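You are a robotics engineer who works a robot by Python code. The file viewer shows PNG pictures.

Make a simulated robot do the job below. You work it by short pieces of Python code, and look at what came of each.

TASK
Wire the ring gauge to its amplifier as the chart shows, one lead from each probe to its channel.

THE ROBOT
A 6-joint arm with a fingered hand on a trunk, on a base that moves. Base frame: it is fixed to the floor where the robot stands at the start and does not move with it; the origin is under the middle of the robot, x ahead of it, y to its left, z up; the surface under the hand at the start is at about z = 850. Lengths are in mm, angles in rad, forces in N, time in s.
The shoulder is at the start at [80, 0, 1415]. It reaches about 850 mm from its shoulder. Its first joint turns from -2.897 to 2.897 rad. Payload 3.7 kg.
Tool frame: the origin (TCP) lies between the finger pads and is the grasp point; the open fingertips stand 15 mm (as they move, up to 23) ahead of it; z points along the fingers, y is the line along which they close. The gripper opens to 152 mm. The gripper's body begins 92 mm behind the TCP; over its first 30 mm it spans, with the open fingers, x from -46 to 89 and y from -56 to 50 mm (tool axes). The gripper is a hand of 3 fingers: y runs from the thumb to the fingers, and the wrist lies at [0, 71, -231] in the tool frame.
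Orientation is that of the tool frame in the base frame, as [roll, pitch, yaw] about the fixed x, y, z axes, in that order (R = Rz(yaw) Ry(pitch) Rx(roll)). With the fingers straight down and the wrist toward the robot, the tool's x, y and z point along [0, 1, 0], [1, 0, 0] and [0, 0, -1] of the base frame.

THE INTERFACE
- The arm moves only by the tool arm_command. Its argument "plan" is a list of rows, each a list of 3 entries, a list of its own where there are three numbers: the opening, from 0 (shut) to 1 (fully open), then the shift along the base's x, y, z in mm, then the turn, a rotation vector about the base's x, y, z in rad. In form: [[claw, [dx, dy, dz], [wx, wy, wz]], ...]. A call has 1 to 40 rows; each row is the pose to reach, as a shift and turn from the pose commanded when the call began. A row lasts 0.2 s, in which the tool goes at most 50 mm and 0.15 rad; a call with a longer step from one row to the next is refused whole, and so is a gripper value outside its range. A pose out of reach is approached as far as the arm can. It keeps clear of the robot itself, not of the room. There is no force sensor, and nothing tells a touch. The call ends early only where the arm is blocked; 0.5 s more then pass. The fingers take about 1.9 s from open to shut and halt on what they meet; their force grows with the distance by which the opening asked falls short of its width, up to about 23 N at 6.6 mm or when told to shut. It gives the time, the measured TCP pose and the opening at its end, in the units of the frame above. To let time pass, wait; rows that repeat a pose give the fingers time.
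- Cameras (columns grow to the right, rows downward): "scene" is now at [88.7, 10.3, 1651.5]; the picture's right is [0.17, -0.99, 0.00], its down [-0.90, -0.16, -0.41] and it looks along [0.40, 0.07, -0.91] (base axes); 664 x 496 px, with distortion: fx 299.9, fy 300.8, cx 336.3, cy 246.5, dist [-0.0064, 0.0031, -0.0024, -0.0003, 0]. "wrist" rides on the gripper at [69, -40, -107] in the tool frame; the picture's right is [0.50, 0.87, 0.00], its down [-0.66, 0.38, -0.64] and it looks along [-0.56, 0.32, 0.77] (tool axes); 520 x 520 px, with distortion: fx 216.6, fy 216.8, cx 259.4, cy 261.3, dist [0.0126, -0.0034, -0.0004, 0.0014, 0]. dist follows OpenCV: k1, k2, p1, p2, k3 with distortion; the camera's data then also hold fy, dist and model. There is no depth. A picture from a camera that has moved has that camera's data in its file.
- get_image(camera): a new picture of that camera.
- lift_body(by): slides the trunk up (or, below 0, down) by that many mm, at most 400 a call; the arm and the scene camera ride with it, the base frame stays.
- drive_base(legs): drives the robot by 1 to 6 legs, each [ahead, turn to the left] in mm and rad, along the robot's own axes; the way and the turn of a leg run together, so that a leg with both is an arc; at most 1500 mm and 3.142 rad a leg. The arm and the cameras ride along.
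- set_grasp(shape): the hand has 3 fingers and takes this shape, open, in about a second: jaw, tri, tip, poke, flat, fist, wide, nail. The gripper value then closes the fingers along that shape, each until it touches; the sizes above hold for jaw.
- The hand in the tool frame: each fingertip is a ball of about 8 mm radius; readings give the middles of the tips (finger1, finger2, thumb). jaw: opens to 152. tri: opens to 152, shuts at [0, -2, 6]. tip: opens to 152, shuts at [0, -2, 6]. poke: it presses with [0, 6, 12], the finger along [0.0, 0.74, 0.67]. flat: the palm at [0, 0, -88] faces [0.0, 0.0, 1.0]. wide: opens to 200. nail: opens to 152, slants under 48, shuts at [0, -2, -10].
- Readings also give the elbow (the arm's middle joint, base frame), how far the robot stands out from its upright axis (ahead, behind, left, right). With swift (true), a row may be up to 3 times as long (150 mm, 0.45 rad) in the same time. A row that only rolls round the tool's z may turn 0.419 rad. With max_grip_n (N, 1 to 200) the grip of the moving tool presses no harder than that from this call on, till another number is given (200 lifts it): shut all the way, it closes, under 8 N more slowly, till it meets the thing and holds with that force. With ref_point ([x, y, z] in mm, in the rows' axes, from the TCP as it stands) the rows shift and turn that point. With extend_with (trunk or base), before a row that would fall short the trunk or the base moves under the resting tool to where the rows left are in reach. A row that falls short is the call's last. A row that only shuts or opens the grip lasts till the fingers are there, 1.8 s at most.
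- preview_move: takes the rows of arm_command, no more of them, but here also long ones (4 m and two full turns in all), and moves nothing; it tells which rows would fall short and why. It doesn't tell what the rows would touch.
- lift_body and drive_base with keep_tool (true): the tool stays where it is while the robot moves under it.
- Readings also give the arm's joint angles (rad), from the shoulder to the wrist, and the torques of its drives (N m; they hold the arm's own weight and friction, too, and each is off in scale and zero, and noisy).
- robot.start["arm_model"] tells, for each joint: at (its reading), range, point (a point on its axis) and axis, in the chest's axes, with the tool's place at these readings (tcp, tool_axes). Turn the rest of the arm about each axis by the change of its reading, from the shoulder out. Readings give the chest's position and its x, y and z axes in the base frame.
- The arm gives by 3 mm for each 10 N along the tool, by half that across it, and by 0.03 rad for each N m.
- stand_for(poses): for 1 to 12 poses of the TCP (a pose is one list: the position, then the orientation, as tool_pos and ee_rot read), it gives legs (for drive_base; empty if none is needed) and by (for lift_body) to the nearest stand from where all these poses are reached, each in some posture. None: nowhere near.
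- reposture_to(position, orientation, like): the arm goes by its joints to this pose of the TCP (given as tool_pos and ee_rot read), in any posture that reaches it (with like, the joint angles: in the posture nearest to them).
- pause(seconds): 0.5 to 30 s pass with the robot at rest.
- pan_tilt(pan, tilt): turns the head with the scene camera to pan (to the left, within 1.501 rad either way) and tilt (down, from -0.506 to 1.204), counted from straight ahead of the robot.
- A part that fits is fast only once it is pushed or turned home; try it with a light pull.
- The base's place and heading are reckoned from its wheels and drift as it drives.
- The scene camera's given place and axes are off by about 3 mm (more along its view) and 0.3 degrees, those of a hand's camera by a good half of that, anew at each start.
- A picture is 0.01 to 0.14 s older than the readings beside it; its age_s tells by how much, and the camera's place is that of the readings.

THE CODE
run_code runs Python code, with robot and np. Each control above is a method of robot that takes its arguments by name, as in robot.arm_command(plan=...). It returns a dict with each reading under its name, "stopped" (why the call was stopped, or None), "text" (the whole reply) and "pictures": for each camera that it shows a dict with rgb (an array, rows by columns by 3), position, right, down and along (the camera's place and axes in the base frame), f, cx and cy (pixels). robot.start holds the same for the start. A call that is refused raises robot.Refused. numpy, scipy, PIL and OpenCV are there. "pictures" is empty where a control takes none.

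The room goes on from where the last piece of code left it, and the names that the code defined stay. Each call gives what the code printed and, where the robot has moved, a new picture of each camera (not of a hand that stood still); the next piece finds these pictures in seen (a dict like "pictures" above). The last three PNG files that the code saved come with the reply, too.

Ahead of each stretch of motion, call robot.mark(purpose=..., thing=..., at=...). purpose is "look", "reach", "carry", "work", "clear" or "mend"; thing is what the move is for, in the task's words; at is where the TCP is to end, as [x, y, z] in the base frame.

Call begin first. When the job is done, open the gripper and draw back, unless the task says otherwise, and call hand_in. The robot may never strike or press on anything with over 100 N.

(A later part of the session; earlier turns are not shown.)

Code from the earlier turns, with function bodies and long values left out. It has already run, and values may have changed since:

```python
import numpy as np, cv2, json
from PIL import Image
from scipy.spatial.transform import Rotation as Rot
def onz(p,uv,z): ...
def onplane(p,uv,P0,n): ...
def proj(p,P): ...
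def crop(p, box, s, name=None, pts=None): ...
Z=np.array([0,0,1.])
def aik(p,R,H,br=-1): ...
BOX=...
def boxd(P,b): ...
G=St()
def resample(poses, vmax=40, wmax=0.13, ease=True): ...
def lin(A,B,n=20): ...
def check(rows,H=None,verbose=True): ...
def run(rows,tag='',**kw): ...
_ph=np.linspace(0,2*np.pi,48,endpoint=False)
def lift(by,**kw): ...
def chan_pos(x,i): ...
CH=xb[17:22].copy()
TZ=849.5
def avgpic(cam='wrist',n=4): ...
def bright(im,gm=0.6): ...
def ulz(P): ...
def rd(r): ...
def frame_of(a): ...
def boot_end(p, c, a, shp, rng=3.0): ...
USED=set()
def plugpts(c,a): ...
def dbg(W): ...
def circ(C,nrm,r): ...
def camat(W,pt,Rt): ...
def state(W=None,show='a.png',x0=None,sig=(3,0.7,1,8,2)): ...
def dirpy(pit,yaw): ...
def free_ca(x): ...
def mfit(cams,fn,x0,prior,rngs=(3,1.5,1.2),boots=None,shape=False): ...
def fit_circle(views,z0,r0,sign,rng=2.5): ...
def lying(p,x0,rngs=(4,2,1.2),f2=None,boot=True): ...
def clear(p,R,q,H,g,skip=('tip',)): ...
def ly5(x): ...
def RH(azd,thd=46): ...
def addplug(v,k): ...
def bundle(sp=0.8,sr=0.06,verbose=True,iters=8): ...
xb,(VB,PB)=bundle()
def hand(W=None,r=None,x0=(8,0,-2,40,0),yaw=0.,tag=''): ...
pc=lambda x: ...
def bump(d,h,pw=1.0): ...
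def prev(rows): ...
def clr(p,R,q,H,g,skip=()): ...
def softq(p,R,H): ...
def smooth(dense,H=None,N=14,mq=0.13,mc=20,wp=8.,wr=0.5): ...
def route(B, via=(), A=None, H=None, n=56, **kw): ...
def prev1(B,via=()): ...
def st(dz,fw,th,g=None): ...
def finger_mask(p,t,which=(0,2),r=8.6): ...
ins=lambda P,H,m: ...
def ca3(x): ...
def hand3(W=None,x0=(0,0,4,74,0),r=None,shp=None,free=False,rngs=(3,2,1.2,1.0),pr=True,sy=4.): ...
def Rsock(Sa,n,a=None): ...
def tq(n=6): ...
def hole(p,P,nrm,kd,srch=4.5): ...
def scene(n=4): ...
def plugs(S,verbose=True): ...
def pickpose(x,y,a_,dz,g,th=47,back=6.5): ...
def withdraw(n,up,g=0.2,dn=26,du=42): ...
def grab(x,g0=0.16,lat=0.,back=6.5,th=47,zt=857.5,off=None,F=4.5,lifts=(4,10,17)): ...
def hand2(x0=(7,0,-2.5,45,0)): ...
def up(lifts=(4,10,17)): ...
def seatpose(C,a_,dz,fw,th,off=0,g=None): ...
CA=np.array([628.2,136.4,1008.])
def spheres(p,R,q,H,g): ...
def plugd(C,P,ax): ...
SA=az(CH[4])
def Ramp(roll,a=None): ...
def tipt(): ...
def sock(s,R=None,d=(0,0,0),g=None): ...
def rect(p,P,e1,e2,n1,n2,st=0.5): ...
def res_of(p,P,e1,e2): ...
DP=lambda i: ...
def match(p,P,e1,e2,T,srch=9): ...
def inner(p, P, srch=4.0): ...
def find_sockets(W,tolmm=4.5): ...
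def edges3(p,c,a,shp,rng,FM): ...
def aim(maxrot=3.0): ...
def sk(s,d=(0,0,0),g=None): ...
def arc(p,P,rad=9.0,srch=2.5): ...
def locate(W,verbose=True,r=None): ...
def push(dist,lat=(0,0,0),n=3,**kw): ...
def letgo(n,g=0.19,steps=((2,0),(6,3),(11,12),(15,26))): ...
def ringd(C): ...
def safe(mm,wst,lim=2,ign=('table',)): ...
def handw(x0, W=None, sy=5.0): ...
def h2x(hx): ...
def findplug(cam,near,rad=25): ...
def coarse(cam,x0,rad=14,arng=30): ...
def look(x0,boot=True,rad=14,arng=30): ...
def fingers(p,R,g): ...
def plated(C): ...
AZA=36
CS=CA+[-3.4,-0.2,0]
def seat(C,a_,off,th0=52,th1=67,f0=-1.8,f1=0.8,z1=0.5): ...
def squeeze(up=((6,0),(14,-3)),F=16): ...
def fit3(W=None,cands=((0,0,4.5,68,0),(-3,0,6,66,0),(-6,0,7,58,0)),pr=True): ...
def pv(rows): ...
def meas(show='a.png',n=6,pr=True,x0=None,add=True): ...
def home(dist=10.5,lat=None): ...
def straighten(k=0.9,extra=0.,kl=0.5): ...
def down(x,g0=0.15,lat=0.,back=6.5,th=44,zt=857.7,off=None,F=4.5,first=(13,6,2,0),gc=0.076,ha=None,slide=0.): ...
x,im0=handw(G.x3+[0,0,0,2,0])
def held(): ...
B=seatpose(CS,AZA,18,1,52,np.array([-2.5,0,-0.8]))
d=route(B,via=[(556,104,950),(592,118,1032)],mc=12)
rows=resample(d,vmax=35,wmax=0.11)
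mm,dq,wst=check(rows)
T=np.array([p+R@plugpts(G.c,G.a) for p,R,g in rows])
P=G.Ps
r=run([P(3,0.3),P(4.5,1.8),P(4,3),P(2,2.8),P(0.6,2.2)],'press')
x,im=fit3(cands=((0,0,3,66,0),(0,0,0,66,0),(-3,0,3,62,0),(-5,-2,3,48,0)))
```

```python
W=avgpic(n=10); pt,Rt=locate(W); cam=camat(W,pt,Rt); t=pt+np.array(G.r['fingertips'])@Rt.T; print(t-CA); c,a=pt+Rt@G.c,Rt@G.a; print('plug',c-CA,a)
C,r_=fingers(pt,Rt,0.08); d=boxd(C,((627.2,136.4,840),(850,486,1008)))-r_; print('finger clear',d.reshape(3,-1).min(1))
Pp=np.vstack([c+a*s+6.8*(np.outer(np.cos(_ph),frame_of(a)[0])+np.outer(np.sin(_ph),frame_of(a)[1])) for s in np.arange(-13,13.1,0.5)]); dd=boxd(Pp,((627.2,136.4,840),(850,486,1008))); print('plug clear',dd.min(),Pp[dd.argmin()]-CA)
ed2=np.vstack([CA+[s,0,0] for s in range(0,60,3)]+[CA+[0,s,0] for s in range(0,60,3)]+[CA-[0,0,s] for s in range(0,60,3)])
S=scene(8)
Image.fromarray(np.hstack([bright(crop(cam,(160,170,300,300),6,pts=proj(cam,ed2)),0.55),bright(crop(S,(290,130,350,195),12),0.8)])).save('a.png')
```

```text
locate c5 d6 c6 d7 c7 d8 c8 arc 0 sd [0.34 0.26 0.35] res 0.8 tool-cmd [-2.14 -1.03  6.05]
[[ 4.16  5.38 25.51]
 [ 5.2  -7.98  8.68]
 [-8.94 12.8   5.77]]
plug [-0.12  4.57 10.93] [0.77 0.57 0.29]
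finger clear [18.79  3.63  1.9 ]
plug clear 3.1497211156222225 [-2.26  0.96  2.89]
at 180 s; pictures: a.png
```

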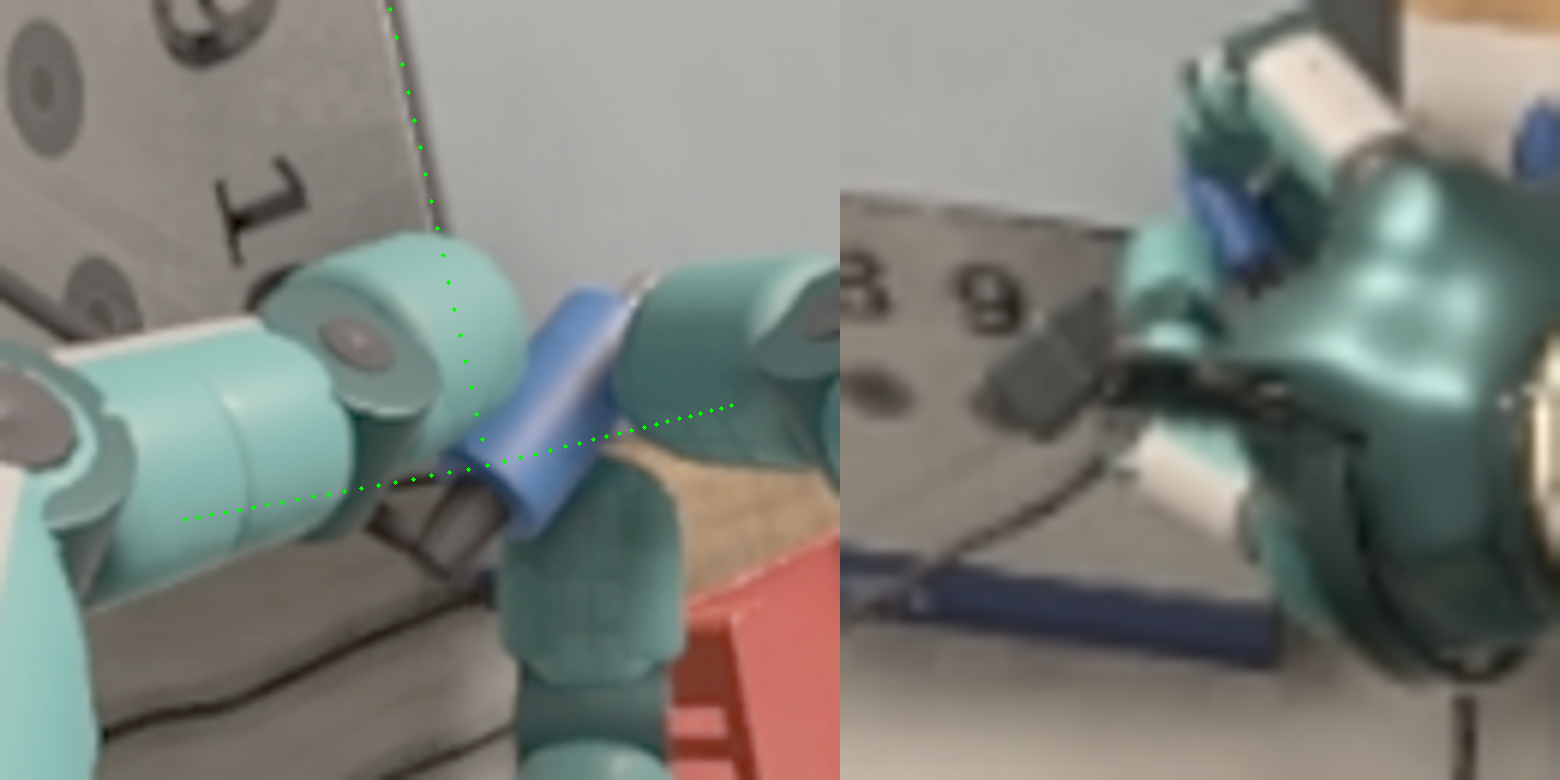

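```python
CA[2]=1010.2; BOX['amp']=((627,136,840),(850,486,1010))
robot.mark(purpose='carry',thing='lead plug to channel 2',at=(chan_pos(CH,1)-[22,0,-8]).tolist())
r=run([P(4,2.2),P(7,1.8,g=0.),P(10,1,g=0.),P(13,0,g=0.),P(13,0,g=0.)],'lift',max_grip_n=10); rd(r)
x,im=fit3(cands=((0,0,3,66,0),(-3,0,3,62,0),(-4,0,2,54,0))); Image.fromarray(im).save('a.png')
```

```text
lift t 181.3 pos [ 625.7  136.1 1030.2] err [ 0.11  0.93 -0.74] rot err [0.07 0.1  0.16] gap 13.0 H 1398.4 q [ 0.07  0.4   1.52  0.93 -1.71  0.23]
   tips [[7.8, -0.9, 3.1], [-7.2, 12.6, 6.0], [-7.4, -13.0, 5.5]] pinch 25.5 gap 13.0 tq [0.28, 11.02, 2.09, 3.6, 1.22, 0.74, 0.06]
  x3 [-5.47 -0.55  2.96 55.97 -3.04] res 0.36 n 52/49 tipdist [12.61 13.13 12.53] pin tip [ 8.2  -1.85 26.25]
at 181 s; pictures: scene, wrist, a.png
```

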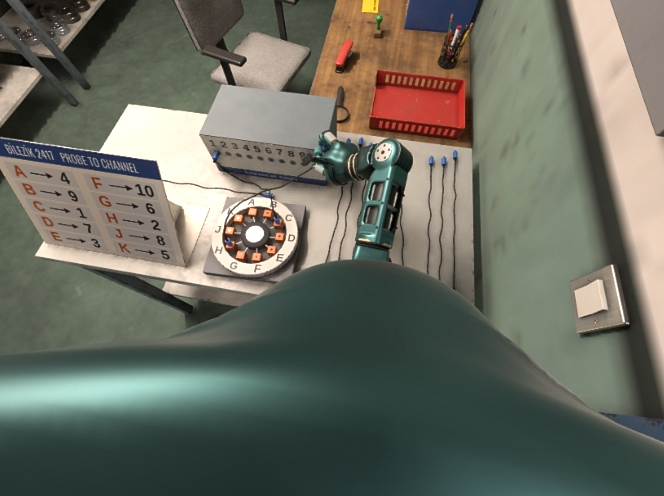

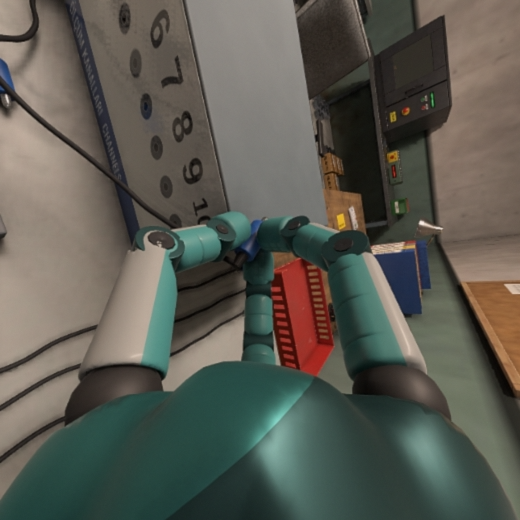

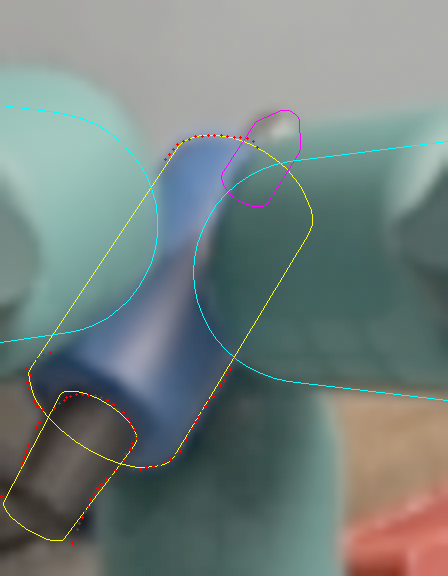

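```python
AZA=40; CS=CA+[-3.2,-0.9,0]; off=np.array([-2.0,-0.5,-0.3])
G.Ps=P=lambda dz,f,th=70,g=None: seatpose(CS,AZA,dz,f,th,off,g); G.f1=0.8; G.z1=-0.3
robot.mark(purpose='mend',thing='seat the plug for channel 2 deeper',at=P(0,0.8)[0].tolist())
r=run([P(8,-2,66),P(4.5,-2,66)],'touch')
r=run([P(3.5,-1.4,67),P(2,-0.5,68),P(0.7,0.3,69),P(-0.5,0.9,70)],'press',max_grip_n=1); rd(r)
x,im=fit3(cands=((0,0,3,68,0),(-3,0,3,66,0),(-5,0,3,58,0))); Image.fromarray(im).save('a.png')
```

```text
touch t 182.2 pos [ 623.5  134.8 1024.6] err [ 0.03  1.76 -0.04] rot err [ 0.08 -0.04 -0.19] gap 12.4 H 1398.0 q [ 0.09  0.43  1.46  0.94 -1.75  0.15]
press t 183.5 pos [ 622.8  133.8 1018.9] err [-2.38 -0.68 -0.54] rot err [ 0.1  -0.12 -0.02] gap 13.2 H 1398.0 q [ 0.1   0.4   1.42  0.98 -1.69  0.06]
   tips [[14.7, -0.4, 5.3], [-7.5, 12.5, 5.7], [-6.9, -11.7, 6.6]] pinch 24.3 gap 13.2 tq [0.73, 10.38, 2.13, 3.57, 1.05, 0.6, 0.08]
  x3 [-0.02  0.12  0.84 68.64 -3.6 ] res 0.25 n 68/52 tipdist [13.94 14.02 13.66] pin tip [ 8.09 -1.28 26.77]
at 183 s; pictures: scene, wrist, a.png
```

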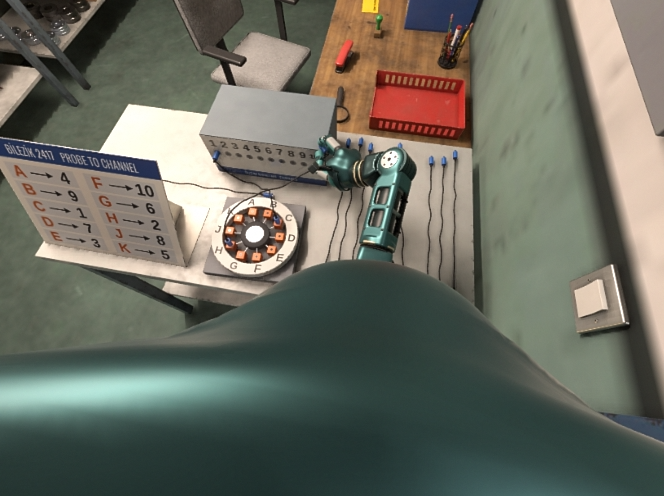

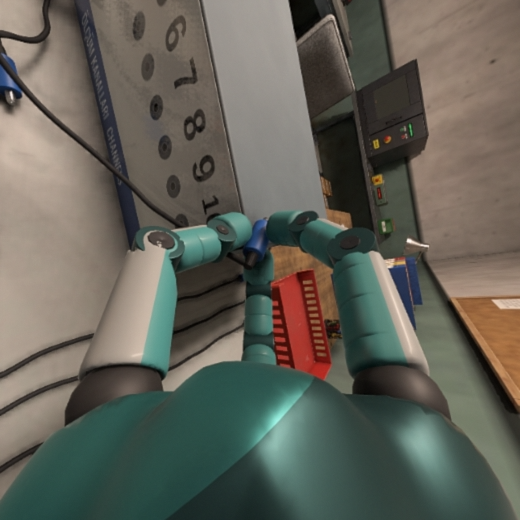

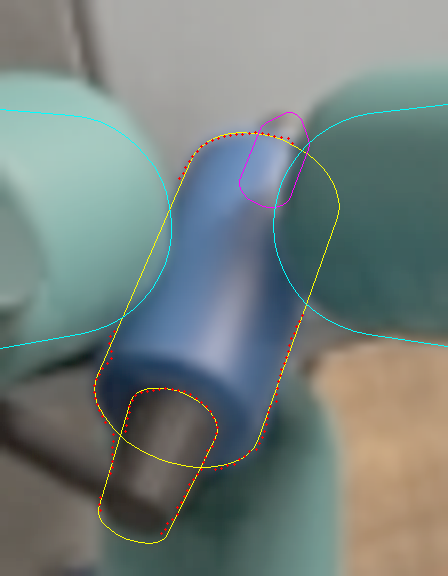

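```python
robot.mark(purpose='carry',thing='lead plug to channel 2',at=(chan_pos(CH,1)-[22,0,-8]).tolist())
r=run([P(-0.3,0.8,73),P(-0.3,0.8,76),P(0,0.8,76,0.),P(1.5,0.8,76,0.),P(6,0.5,76,0.),P(13,-3,76,0.)],'squeeze',max_grip_n=19); rd(r)
G.TL=[np.array(r['fingertips'])]; x,im=hand3(x0=(0.3,0,1,77,-3)); Image.fromarray(im).save('a.png')
def ampcheck(i,rolls=(-35,-25,-15,0,15,30,60),Hs=(1340,1380)):
    for roll in rolls:
        R=Ramp(roll); p=chan_pos(CH,i)+SA*8.7-R@tipt(); s='roll %3d'%roll
        for g in (0,0.16):
            C,r_=fingers(p,R,g); s+=' | g%.2f nb %.1f panel %.1f'%(g,min([99]+[(plugd(C,chan_pos(CH,j),-SA)-r_).min() for k,j in USED if k=='c' and j!=i]),(626.6-C[:,0]-r_).min())
        q,m=aik(p,R,Hs[0]); cl=clear(p,R,q,Hs[0],0)
        print(s,'m',[round(float(aik(p+SA*5,R,H)[1]),2) for H in Hs],'q',q[3:] if q is not None else None,{k:v for k,v in cl.items() if v[0]<25 and k[0]!='c' and k!='amp' or k=='chart' and v[0]<25})
ampcheck(1,(-35,-25,-15,0))
```

```text
squeeze t 185.2 pos [ 619.7  132.4 1032.6] err [-1.76  1.05  0.06] rot err [-0.18  0.23 -0.05] gap 12.7 H 1398.0 q [ 0.13  0.37  1.45  1.05 -1.65 -0.01]
   tips [[12.6, -0.7, 5.0], [-5.7, 11.7, 5.4], [-5.9, -11.2, 5.3]] pinch 22.9 gap 12.7 tq [1.31, 9.98, 1.88, 3.75, 1.41, 0.53, -0.08]
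  x3 [-0.03  0.16 -0.09 71.93 -1.92] res 0.24 n 55/52 tipdist [12.38 12.6  12.59] pin tip [ 6.61 -0.56 26.34] 
roll -35 | g0.00 nb 9.2 panel 0.5 | g0.16 nb 10.4 panel -1.8 m [-0.05, -0.24] q None {'chart': (-38, 'wrist')}
roll -25 | g0.00 nb 5.9 panel 0.5 | g0.16 nb 8.1 panel -1.8 m [0.16, -0.09] q [-0.51 -0.85  1.64] {'chart': (-17, 'wrist')}
roll -15 | g0.00 nb 1.5 panel 0.5 | g0.16 nb 3.3 panel -1.8 m [0.29, 0.09] q [-0.4  -0.78  1.64] {'chart': (2, 'wrist')}
roll   0 | g0.00 nb -5.0 panel 0.5 | g0.16 nb -4.4 panel -1.9 m [0.44, 0.23] q [-0.24 -0.63  1.65] {'chart': (23, 'wrist')}
at 185 s; pictures: scene, wrist, a.png
```

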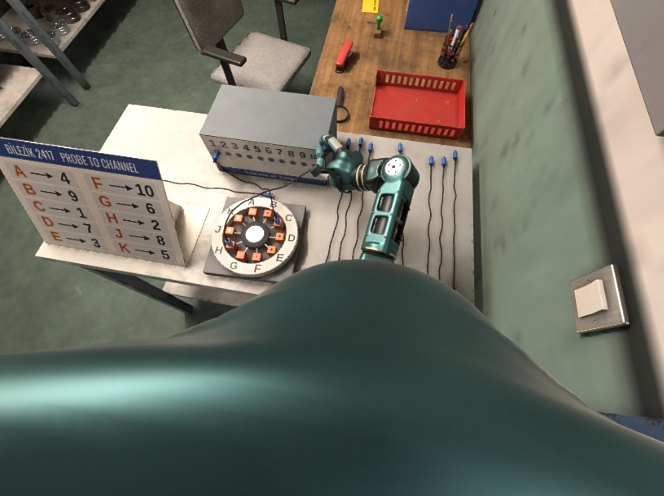

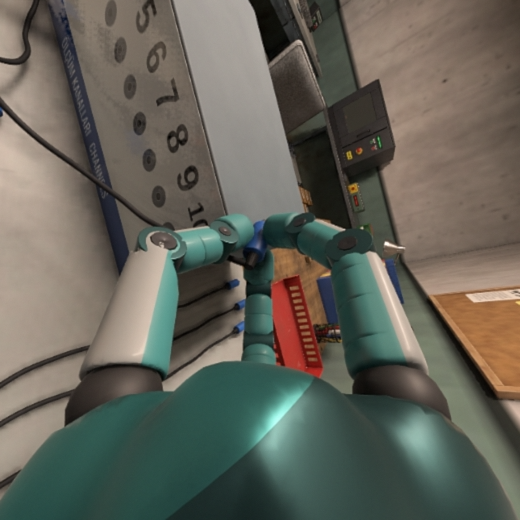

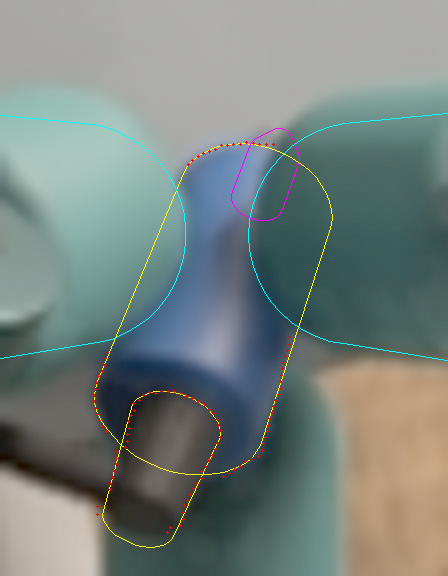

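```python
S=scene(8); Image.fromarray(np.hstack([bright(crop(S,(140,140,240,280),6),1.0),bright(crop(S,(0,130,100,270),6),1.0)])).save('a.png')
```

```text
at 185 s; pictures: a.png
```

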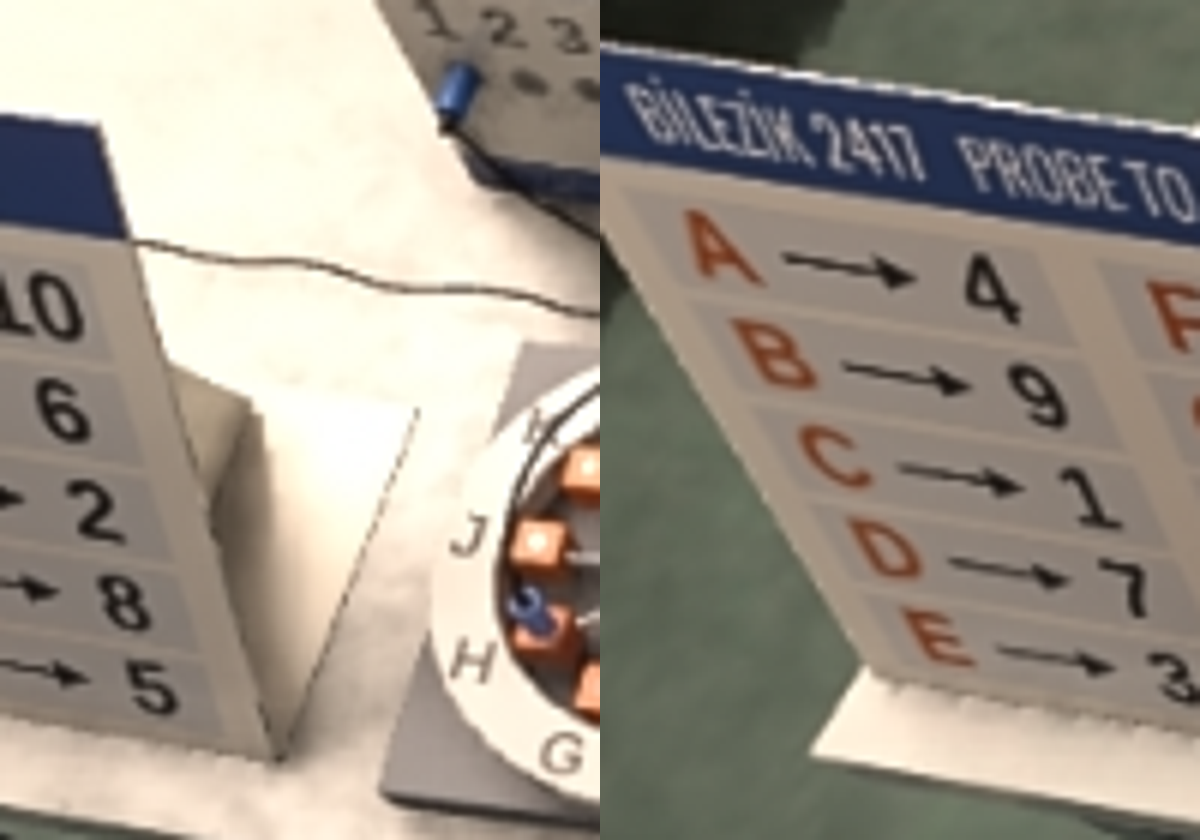

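```python
u=lambda a,b,x0=140,y0=140:(x0+a/6-.5,y0+b/6-.5)
br=onz(S,u(278,760),TZ); fr=onz(S,u(418,408),TZ+2); bl_=onz(S,u(868-600,675,0,130),TZ); print('bottom right',br,'foot far right',fr,'bottom left',bl_)
ey=(bl_-br)/np.linalg.norm(bl_-br); tr=onplane(S,u(100,124),br,ey); print('top right',tr,'ey',ey)
st_=onz(S,u(255,400),TZ+3); print('strut foot',st_)
print('check with other views',[(k,proj(VB[k],tr).round(1)) for k in ('S0','S4')])
CHB=(br,tr,ey)
def chartd(C):
    e2=(tr-br)/np.linalg.norm(tr-br); e3=np.cross(ey,e2); Q=C-br; a,b,c=Q@ey,Q@e2,Q@e3; L=np.linalg.norm(tr-br)
    return np.sqrt(np.maximum(-a,0)**2+np.maximum(np.maximum(-b,b-L),0)**2+np.maximum(np.abs(c)-3,0)**2)
for roll in (-30,-22,-15,-8):
    R=Ramp(roll); s=''
    for dx in (0,18,30):
        p=chan_pos(CH,1)+SA*(8.7-dx)-R@tipt(); q,m=aik(p,R,1320); Sp=spheres(p,R,q,1320,0); C=np.array([z[0] for z in Sp]); r_=np.array([z[1] for z in Sp]); d=chartd(C)-r_; s+=' | %d: %.0f %s'%(dx,d.min(),Sp[d.argmin()][2])
    print(roll,s,C[22])
```

```text
bottom right [301.95 468.85 850.74] foot far right [491.57 467.66 852.74] bottom left [301.39 897.34 850.74]
top right [ 452.15  469.04 1110.23] ey [-0.  1.  0.]
strut foot [481.5  549.5  853.74]
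check with other views [('S0', array([160.1, 164.9])), ('S4', array([170. , 177.2]))]
-30  | 0: -8 wrist | 18: -10 wrist | 30: -8 wrist [ 367.35  429.09 1064.86]
-22  | 0: 4 wrist | 18: 3 wrist | 30: 1 flange [ 367.4   412.28 1064.86]
-15  | 0: 15 wrist | 18: 12 flange | 30: 5 flange [ 367.45  397.7  1062.95]
-8  | 0: 26 wrist | 18: 17 flange | 30: 10 flange [ 367.49  383.45 1059.28]
at 185 s; pictures: none, as the robot has not moved
```

```python
tl=[]
for k,p in (('S0',VB['S0']),('S4',VB['S4']),('now',S)):
    for Pp in (tr,br,fr):
        uv=proj(p,Pp); tl.append(crop(p,(int(uv[0])-12,int(uv[1])-12,int(uv[0])+12,int(uv[1])+12),6,pts=[uv]))
Image.fromarray(np.hstack(tl)).save('a.png')
print(G.r['text'][-330:]); print(robot.start['arm_model'])
```

```text
]
joints allow a turn about the tool's z of: [3.84, -4.189]
trunk travel left (down, up): [-759.0, 81.0]
robot x, y, heading: [0.0, 0.1, -0.003]
stands out: [644.0, 268.0, 304.0, 304.0]
chest position: [-0.5, -0.3, 1398.0]
chest axes: [[1.0, 0.0001, 0.0], [-0.0001, 1.0, 0.0001], [0.0, -0.0001, 1.0]]
head pan, tilt: [0.171, 1.15]
{'at': [-0.52063, 1.35595, 0.0, 0.03997, 0.35954, -2.00154, 0.56915], 'range': [[-2.86234, 2.86234], [-1.15192, 2.16421], [0.0, 0.0], [0.03491, 2.56563], [-2.86234, 2.86234], [-2.00713, 0.95993], [-3.00197, 3.00197]], 'point': [[79.9, -0.2, 98.3], [79.9, -0.2, 0.1], [166.7, 49.6, -21.8], [375.7, 169.4, -38.4], [441.9, 207.4, -87.5], [594.0, 294.6, -118.5], [548.9, 294.5, -172.0]], 'axis': [[0.0, 0.0001, -1.0], [0.4974, -0.8675, -0.0001], [0.0, 0.0, 0.0], [0.4974, -0.8675, -0.0001], [0.8543, 0.4898, -0.1739], [0.4125, -0.8425, -0.3465], [-0.644, -0.0007, -0.765]], 'slides': [False, False, False, False, False, False, False], 'tcp': [522.9, 294.4, -348.9], 'tool_axes': [[-0.0002, 1.0, -0.0007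], [1.0, 0.0002, -0.0016], [-0.0016, -0.0007, -1.0]]}
at 185 s; pictures: a.png
```

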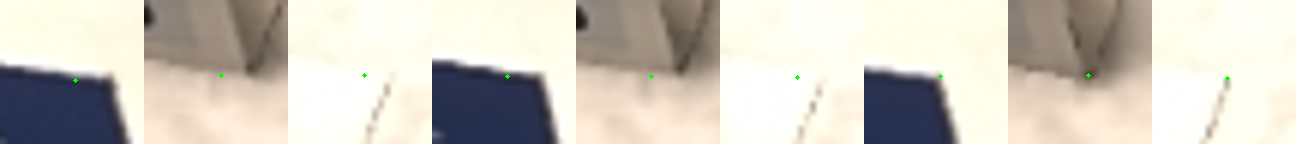

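```python
_boxd0=boxd
def boxd(P,b): return b(np.atleast_2d(P)) if callable(b) else _boxd0(P,b)
BOX['chart']=chartd
G.S=chan_pos(CH,1); G.Sa=SA; G.Rs=Ramp(-17); DZ=58
Bh=sock(9,d=(2,-0.5,0.3)); R1=Rot.from_rotvec([0,0,0.2]).as_matrix()@Ramp(-8)
B=(Bh[0]+[-6,-24,DZ+30],R1,0.)
d=route(B,via=[(590,215,1120),(565,335,1175),(578,385,1100)],mc=22); rows=resample(d,vmax=45,wmax=0.14); mm,dq,wst=check(rows)
print(np.array([np.r_[p,R@G.a,aik(p,R,G.H)[1]] for p,R,g in rows[::2]]))
A2=(B[0]-Z*DZ,R1,0.); rows2=resample(lin(A2,Bh),vmax=20,wmax=0.1); mm2,dq,wst2=check([A2]+rows2,H=G.H-DZ)
```

```text
rows 11 margin 0.15 max dq 0.28 q end [-0.8   0.46  1.4   0.01 -0.95  1.22] {'amp': (22, 'knuck', 0), 'chart': (4, 'cam', 9)}
[[ 615.66  143.56 1049.95    0.76    0.65    0.02    0.32]
 [ 593.96  202.74 1111.24    0.82    0.56   -0.14    0.21]
 [ 574.75  276.13 1155.94    0.87    0.45   -0.2     0.15]
 [ 568.29  355.04 1161.82    0.93    0.32   -0.19    0.3 ]
 [ 581.05  389.98 1082.45    0.97    0.23   -0.1     0.74]
 [ 586.21  397.97 1035.02    0.98    0.2     0.      1.03]]
rows 4 margin 0.39 max dq 0.21 q end [-0.93  0.67  0.91 -0.42 -0.85  1.64] {'amp': (19, 'knuck', 3), 'chart': (12, 'wrist', 3), 'ring': (45, 'palm', 3), 'c0': (7, 'knuck', 3)}
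at 185 s; pictures: none, as the robot has not moved
```

```python
B=(Bh[0]+[-5,-30,DZ+26],R1,0.)
d=route(B,via=[(590,210,1120),(568,315,1178),(580,365,1105)],mc=24); rows=resample(d,vmax=42,wmax=0.12); mm,dq,wst=check(rows); safe(mm,wst,lim=15); assert pv(rows)
A2=(B[0]-Z*DZ,R1,0.); rows2=resample(lin(A2,Bh),vmax=16,wmax=0.09); mm2,dq,wst2=check([A2]+rows2,H=G.H-DZ); safe(mm2,wst2,lim=5)
r=run(rows,'over'); r=lift(-DZ); r=run(rows2,'hover'); rd(r); e=meas()
```

```text
rows 12 margin 0.14 max dq 0.25 q end [-0.79  0.44  1.4   0.02 -0.94  1.21] {'amp': (20, 'knuck', 0), 'chart': (9, 'cam', 10)}
Traceback (most recent call last):
  File "code164", line 2, in <module>
    d=route(B,via=[(590,210,1120),(568,315,1178),(580,365,1105)],mc=24); rows=resample(d,vmax=42,wmax=0.12); mm,dq,wst=check(rows); safe(mm,wst,lim=15); assert pv(rows)
                                                                                                                                    ~~~~^^^^^^^^^^^^^^^
  File "code132", line 5, in safe
    if mm<0.02 or bad: raise RuntimeError(('unsafe',mm,bad))
                       ^^^^^^^^^^^^^^^^^^^^^^^^^^^^^^^^^^^^^
RuntimeError: ('unsafe', np.float64(0.14018615851676408), {'chart': (9, 'cam', 10)})
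at 185 s; pictures: none, as the robot has not moved
```

```python
R1=Rot.from_rotvec([0,0,0.33]).as_matrix()@Ramp(0)
B=(Bh[0]+[-3,-28,DZ+24],R1,0.)
d=route(B,via=[(590,210,1120),(570,315,1178),(582,365,1105)],mc=28); rows=resample(d,vmax=42,wmax=0.12); mm,dq,wst=check(rows); safe(mm,wst,lim=15); assert pv(rows)
A2=(B[0]-Z*DZ,R1,0.); rows2=resample(lin(A2,Bh),vmax=16,wmax=0.11); mm2,dq,wst2=check([A2]+rows2,H=G.H-DZ); safe(mm2,wst2,lim=5)
r=run(rows,'over'); r=lift(-DZ); r=run(rows2,'hover'); rd(r); e=meas()
```

```text
rows 12 margin 0.26 max dq 0.22 q end [-0.7   0.41  1.44  0.34 -0.91  0.97] {'amp': (20, 'knuck', 0), 'chart': (21, 'cam', 11)}
every row is in reach
rows 7 margin 0.39 max dq 0.17 q end [-0.93  0.67  0.91 -0.42 -0.85  1.64] {'amp': (19, 'knuck', 5), 'chart': (12, 'wrist', 6), 'ring': (45, 'palm', 5), 'c0': (7, 'knuck', 5)}
over t 188.1 pos [ 586.8  395.5 1027.9] err [-2.41  1.53 -1.12] rot err [ 0.13 -0.01  0.14] gap 12.2 H 1398.0 q [-0.7   0.4   1.44  0.35 -0.9   0.96]
lift None [-0.61  1.03 -0.42] 1341.2 [-0.7   0.4   1.44  0.35 -0.9   0.96]
hover t 191.0 pos [590.1 422.  945.2] err [-2.11  0.03 -1.82] rot err [0.13 0.07 0.03] gap 11.9 H 1341.2 q [-0.93  0.67  0.91 -0.42 -0.85  1.64]
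   tips [[12.1, 0.6, 4.3], [-5.6, 11.9, 4.8], [-6.8, -11.7, 5.9]] pinch 23.6 gap 11.9 tq [1.3, 12.22, 1.85, 4.77, -0.31, 1.13, -0.03]
  x3 [-0.39 -0.25 -0.31 72.07 -1.08] res 0.32 n 54/53 tipdist [12.58 12.91 12.49] pin tip [ 6.13 -0.65 26.16] 
  locate c3 c4 c5 c6 d7 c7 d8 arc 41 sd [0.38 0.16 0.25] res 1.7 tool-cmd [-2.56 -0.   -1.23]
  tip-socket [-9.89 -0.59 -1.39] axis off 1.0 deg [ 1.   -0.01  0.  ]
at 191 s; pictures: scene, wrist, a.png
```

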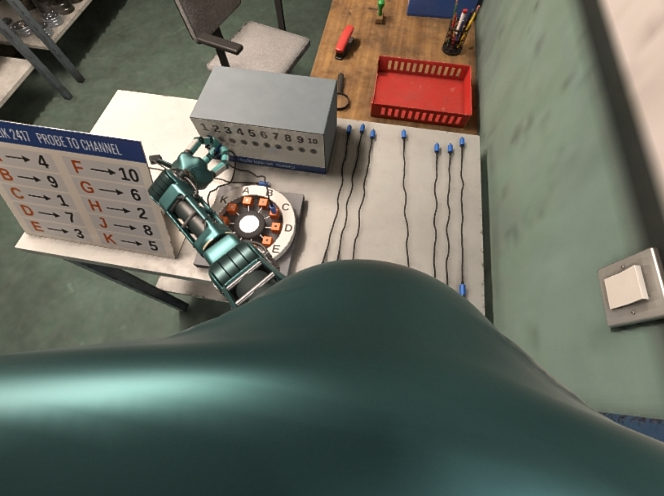

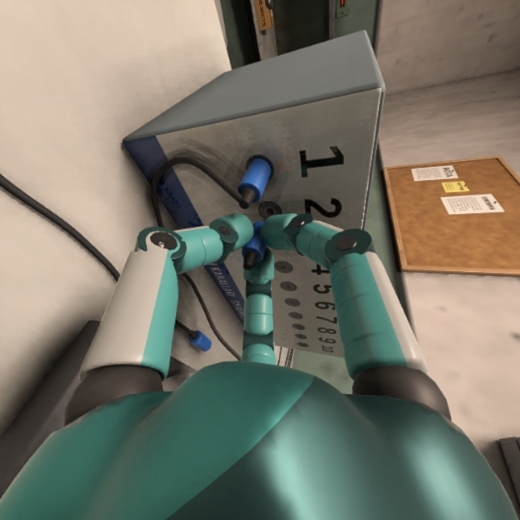

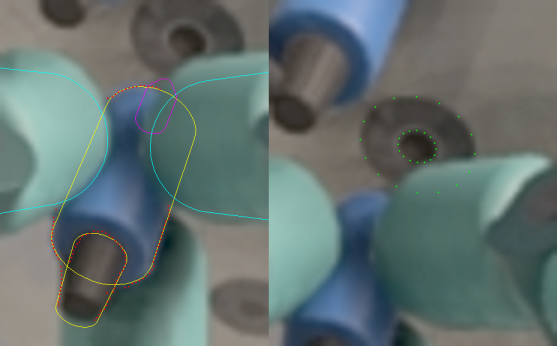

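```python
aim(); robot.mark(purpose='work',thing='push the plug into channel 2',at=sk(-8.7)[0].tolist())
r=run([sk(5.5),sk(2),sk(0.3),sk(-1.8),sk(-4.5)],'in'); rd(r); e=meas()
```

```text
in t 192.5 pos [602.1 423.9 948.1] err [-4.48  1.63 -0.32] rot err [0.17 0.   0.01] gap 12.5 H 1340.6 q [-0.9   0.7   0.86 -0.4  -0.82  1.61]
   tips [[10.0, -0.0, 3.6], [-5.6, 11.9, 4.8], [-6.4, -11.2, 4.6]] pinch 23.1 gap 12.5 tq [4.41, 12.91, 1.61, 4.08, -0.53, 0.66, 0.12]
  x3 [-0.74 -0.13 -0.26 68.55 -3.98] res 0.34 n 53/49 tipdist [12.11 12.48 12.41] pin tip [ 7.01 -1.61 25.72] 
  locate d0 c3 c4 c5 d6 c6 d7 c7 d8 arc 10 sd [0.4  0.18 0.25] res 6.4 tool-cmd [-4.95  0.95 -0.42]
  tip-socket [1.98 2.16 1.48] axis off 4.3 deg [1.   0.06 0.04]
at 193 s; pictures: scene, wrist, a.png
```

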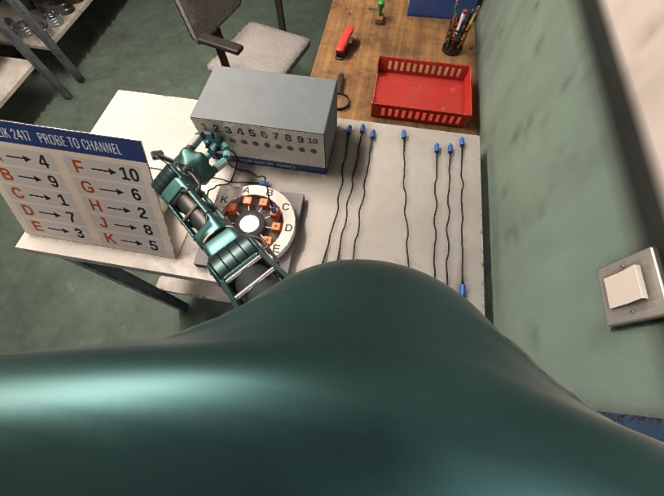

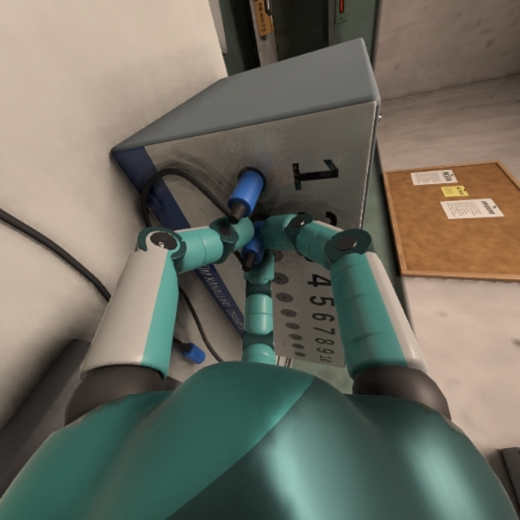

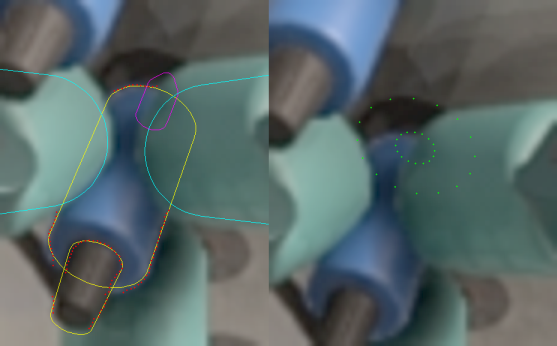

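```python
e=straighten(k=0.5,extra=3.0,kl=0.45)
Image.fromarray(np.hstack([G.im,bright(crop(G.W,(200,170,296,266),6),0.5)])).save('a.png')
```

```text
straighten t 193.6 pos [603.8 424.  948.4] err [-5.93  1.94  0.1 ] rot err [-0.1  -0.11  0.04] gap 13.7 H 1340.0 q [-0.91  0.74  0.81 -0.41 -0.83  1.65]
   tips [[10.0, -0.0, 3.6], [-6.3, 11.5, 4.9], [-6.4, -11.2, 4.6]] pinch 22.7 gap 13.7 tq [7.12, 13.1, 2.04, 4.35, -0.95, 0.62, 0.12]
  x3 [-0.89 -0.3  -0.64 69.95 -4.49] res 0.46 n 53/47 tipdist [12.33 12.59 12.22] pin tip [ 6.24 -1.94 25.53] 
  locate c3 c4 d5 c5 d6 c6 d7 c7 d8 arc 0 sd [0.49 0.6  0.37] res 6.5 tool-cmd [-6.78  2.49  0.27]
  tip-socket [2.85 2.87 0.82] axis off 2.0 deg [ 1.    0.04 -0.  ]
at 194 s; pictures: scene, wrist, a.png
```

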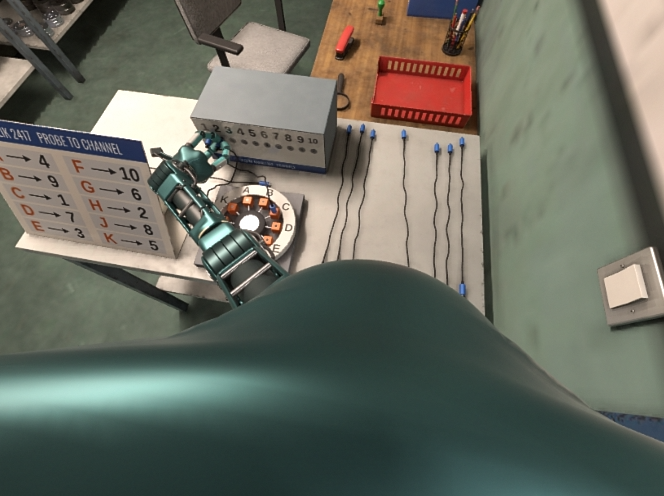

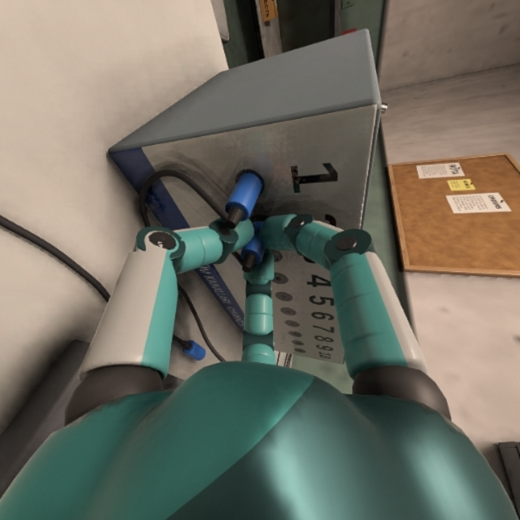

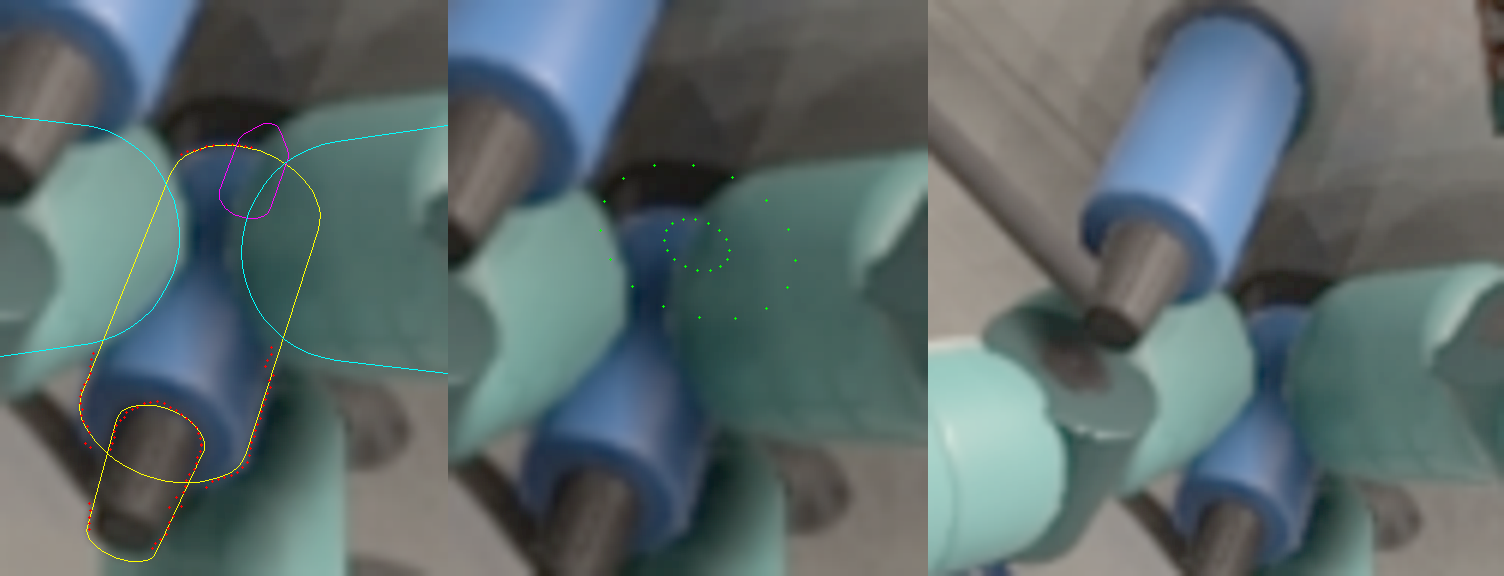

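```python
r=push(1.0,(0,-2.2,-0.5),n=3); e=meas(add=False,x0=(-0.5,-0.2,-0.6,71,-2))
Image.fromarray(np.hstack([G.im])).save('a.png')
```

```text
push t 194.7 pos [604.3 423.7 948.4] err [-6.43  3.84  0.6 ] rot err [-0.08 -0.22  0.09] gap 13.6 H 1340.4 q [-0.91  0.74  0.8  -0.41 -0.82  1.65]
   tips [[10.0, -0.0, 3.6], [-6.3, 11.5, 4.9], [-6.4, -11.2, 4.6]] pinch 22.7 gap 13.6 tq [8.73, 13.18, 1.73, 4.13, -1.03, 0.6, 0.21]
  x3 [-0.91 -0.29 -0.65 69.41 -5.17] res 0.41 n 51/48 tipdist [12.32 12.52 12.24] pin tip [ 6.39 -2.17 25.44] 
  locate c3 c4 d5 c5 d6 c6 d7 c7 d8 arc 10 sd [0.4  0.22 0.32] res 6.8 tool-cmd [-6.93  3.58  0.59]
  tip-socket [3.68 2.07 0.76] axis off 2.9 deg [1.   0.05 0.01]
at 195 s; pictures: scene, wrist, a.png
```

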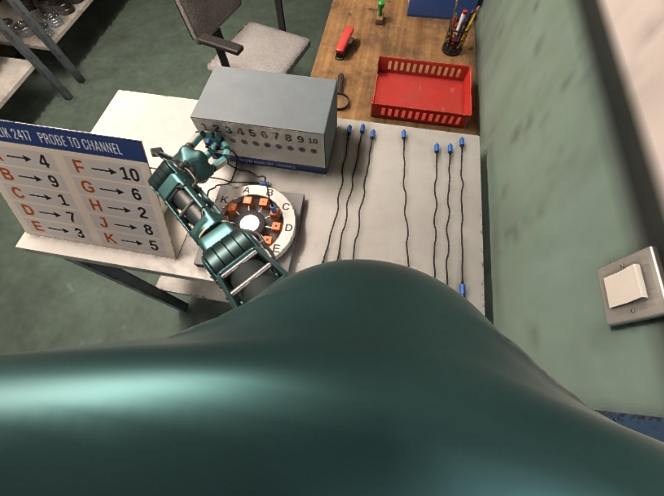

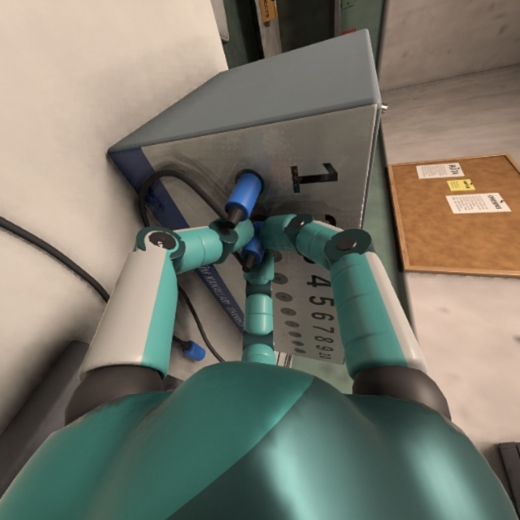

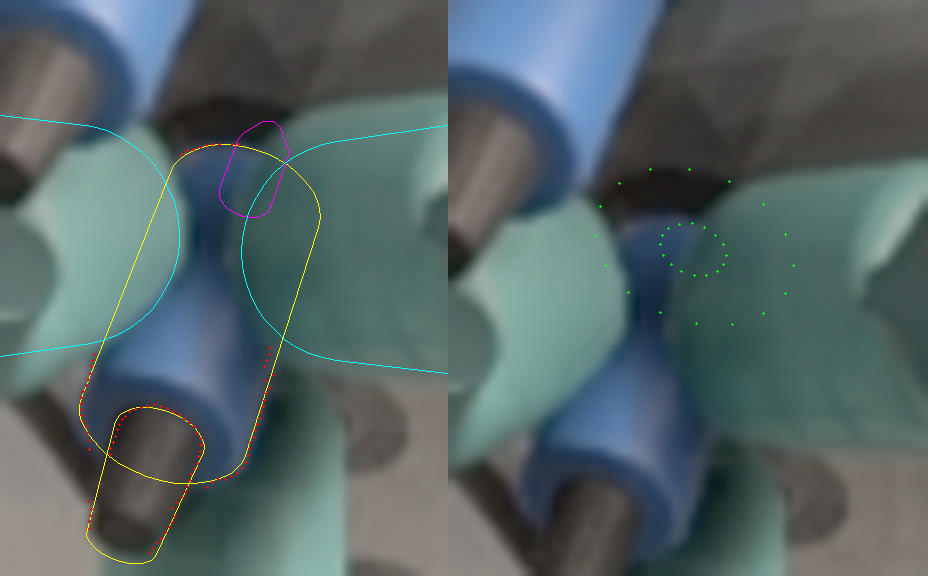

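```python
r=push(1.0,(0,3.8,0.6),n=4); e=meas(add=False,x0=(-0.5,-0.2,-0.6,71,-2))
Image.fromarray(np.hstack([G.im])).save('a.png')
```

```text
push t 196.0 pos [606.2 424.5 949.8] err [-5.53  0.84  1.4 ] rot err [-0.01 -0.05  0.12] gap 12.8 H 1340.4 q [-0.91  0.75  0.78 -0.42 -0.82  1.66]
   tips [[10.0, -0.0, 3.6], [-5.5, 11.3, 4.9], [-6.4, -11.2, 4.6]] pinch 22.5 gap 12.8 tq [7.84, 14.15, 2.28, 4.7, -1.23, 1.36, -0.02]
  x3 [-0.93 -0.13 -0.67 70.45 -2.09] res 0.31 n 45/48 tipdist [12.38 12.55 12.31] pin tip [ 6.04 -0.88 25.61] 
  locate d0 c3 c4 d5 c5 d6 c6 d7 c7 d8 arc 0 sd [0.41 0.28 0.26] res 6.3 tool-cmd [-7.26  0.81  0.28]
  tip-socket [4.33 1.66 0.98] axis off 0.6 deg [ 1.   -0.01  0.  ]
at 196 s; pictures: scene, wrist, a.png
```

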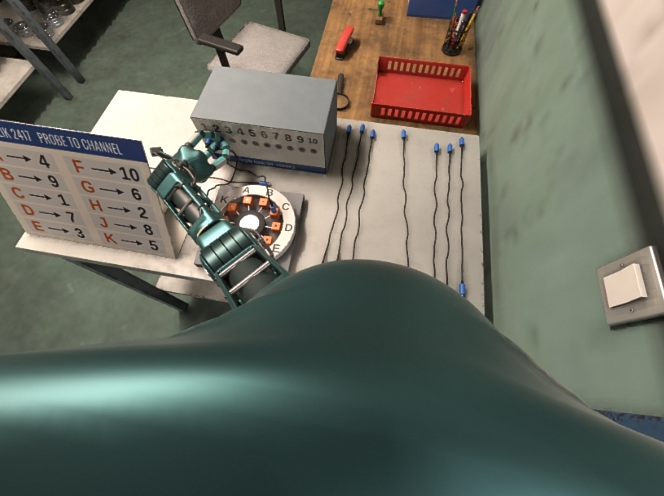

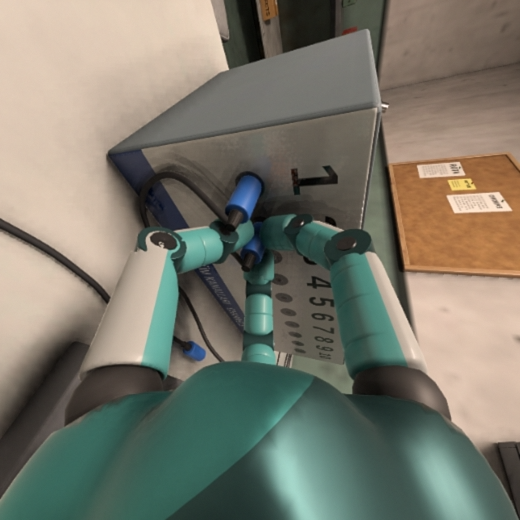

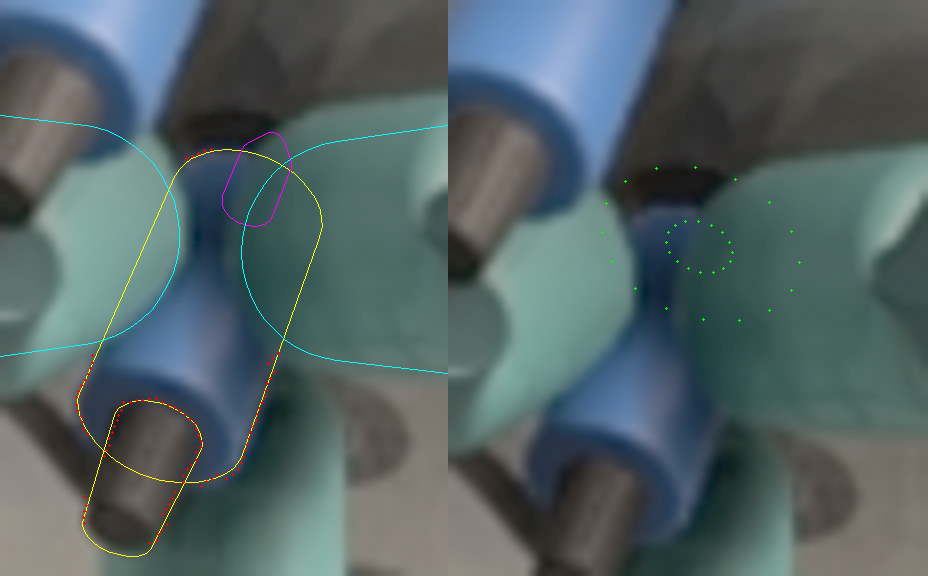

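```python
r=push(3.5,(0,-0.3,0),n=3); e=meas(add=False,x0=(-0.9,-0.2,-0.7,70.5,-2))
Image.fromarray(np.hstack([G.im])).save('a.png')
```

```text
push t 197.1 pos [609.4 423.4 949.2] err [-5.83  0.03  0.8 ] rot err [-0.03 -0.09 -0.03] gap 12.8 H 1339.9 q [-0.9   0.76  0.75 -0.42 -0.8   1.66]
   tips [[10.0, -0.0, 3.6], [-5.5, 11.3, 4.9], [-6.4, -11.2, 4.6]] pinch 22.5 gap 12.8 tq [6.02, 13.91, 1.81, 4.84, -1.05, 1.38, -0.05]
  x3 [-0.88 -0.38 -0.22 68.03 -4.29] res 0.48 n 51/49 tipdist [12.23 12.64 12.13] pin tip [ 7.05 -1.97 25.68] 
  locate c4 d5 c5 d6 c6 d7 c7 d8 arc 0 sd [0.47 0.62 0.37] res 2.2 tool-cmd [-7.15  0.89  0.13]
  tip-socket [8.38 2.73 1.39] axis off 2.8 deg [1.   0.04 0.03]
at 197 s; pictures: scene, wrist, a.png
```

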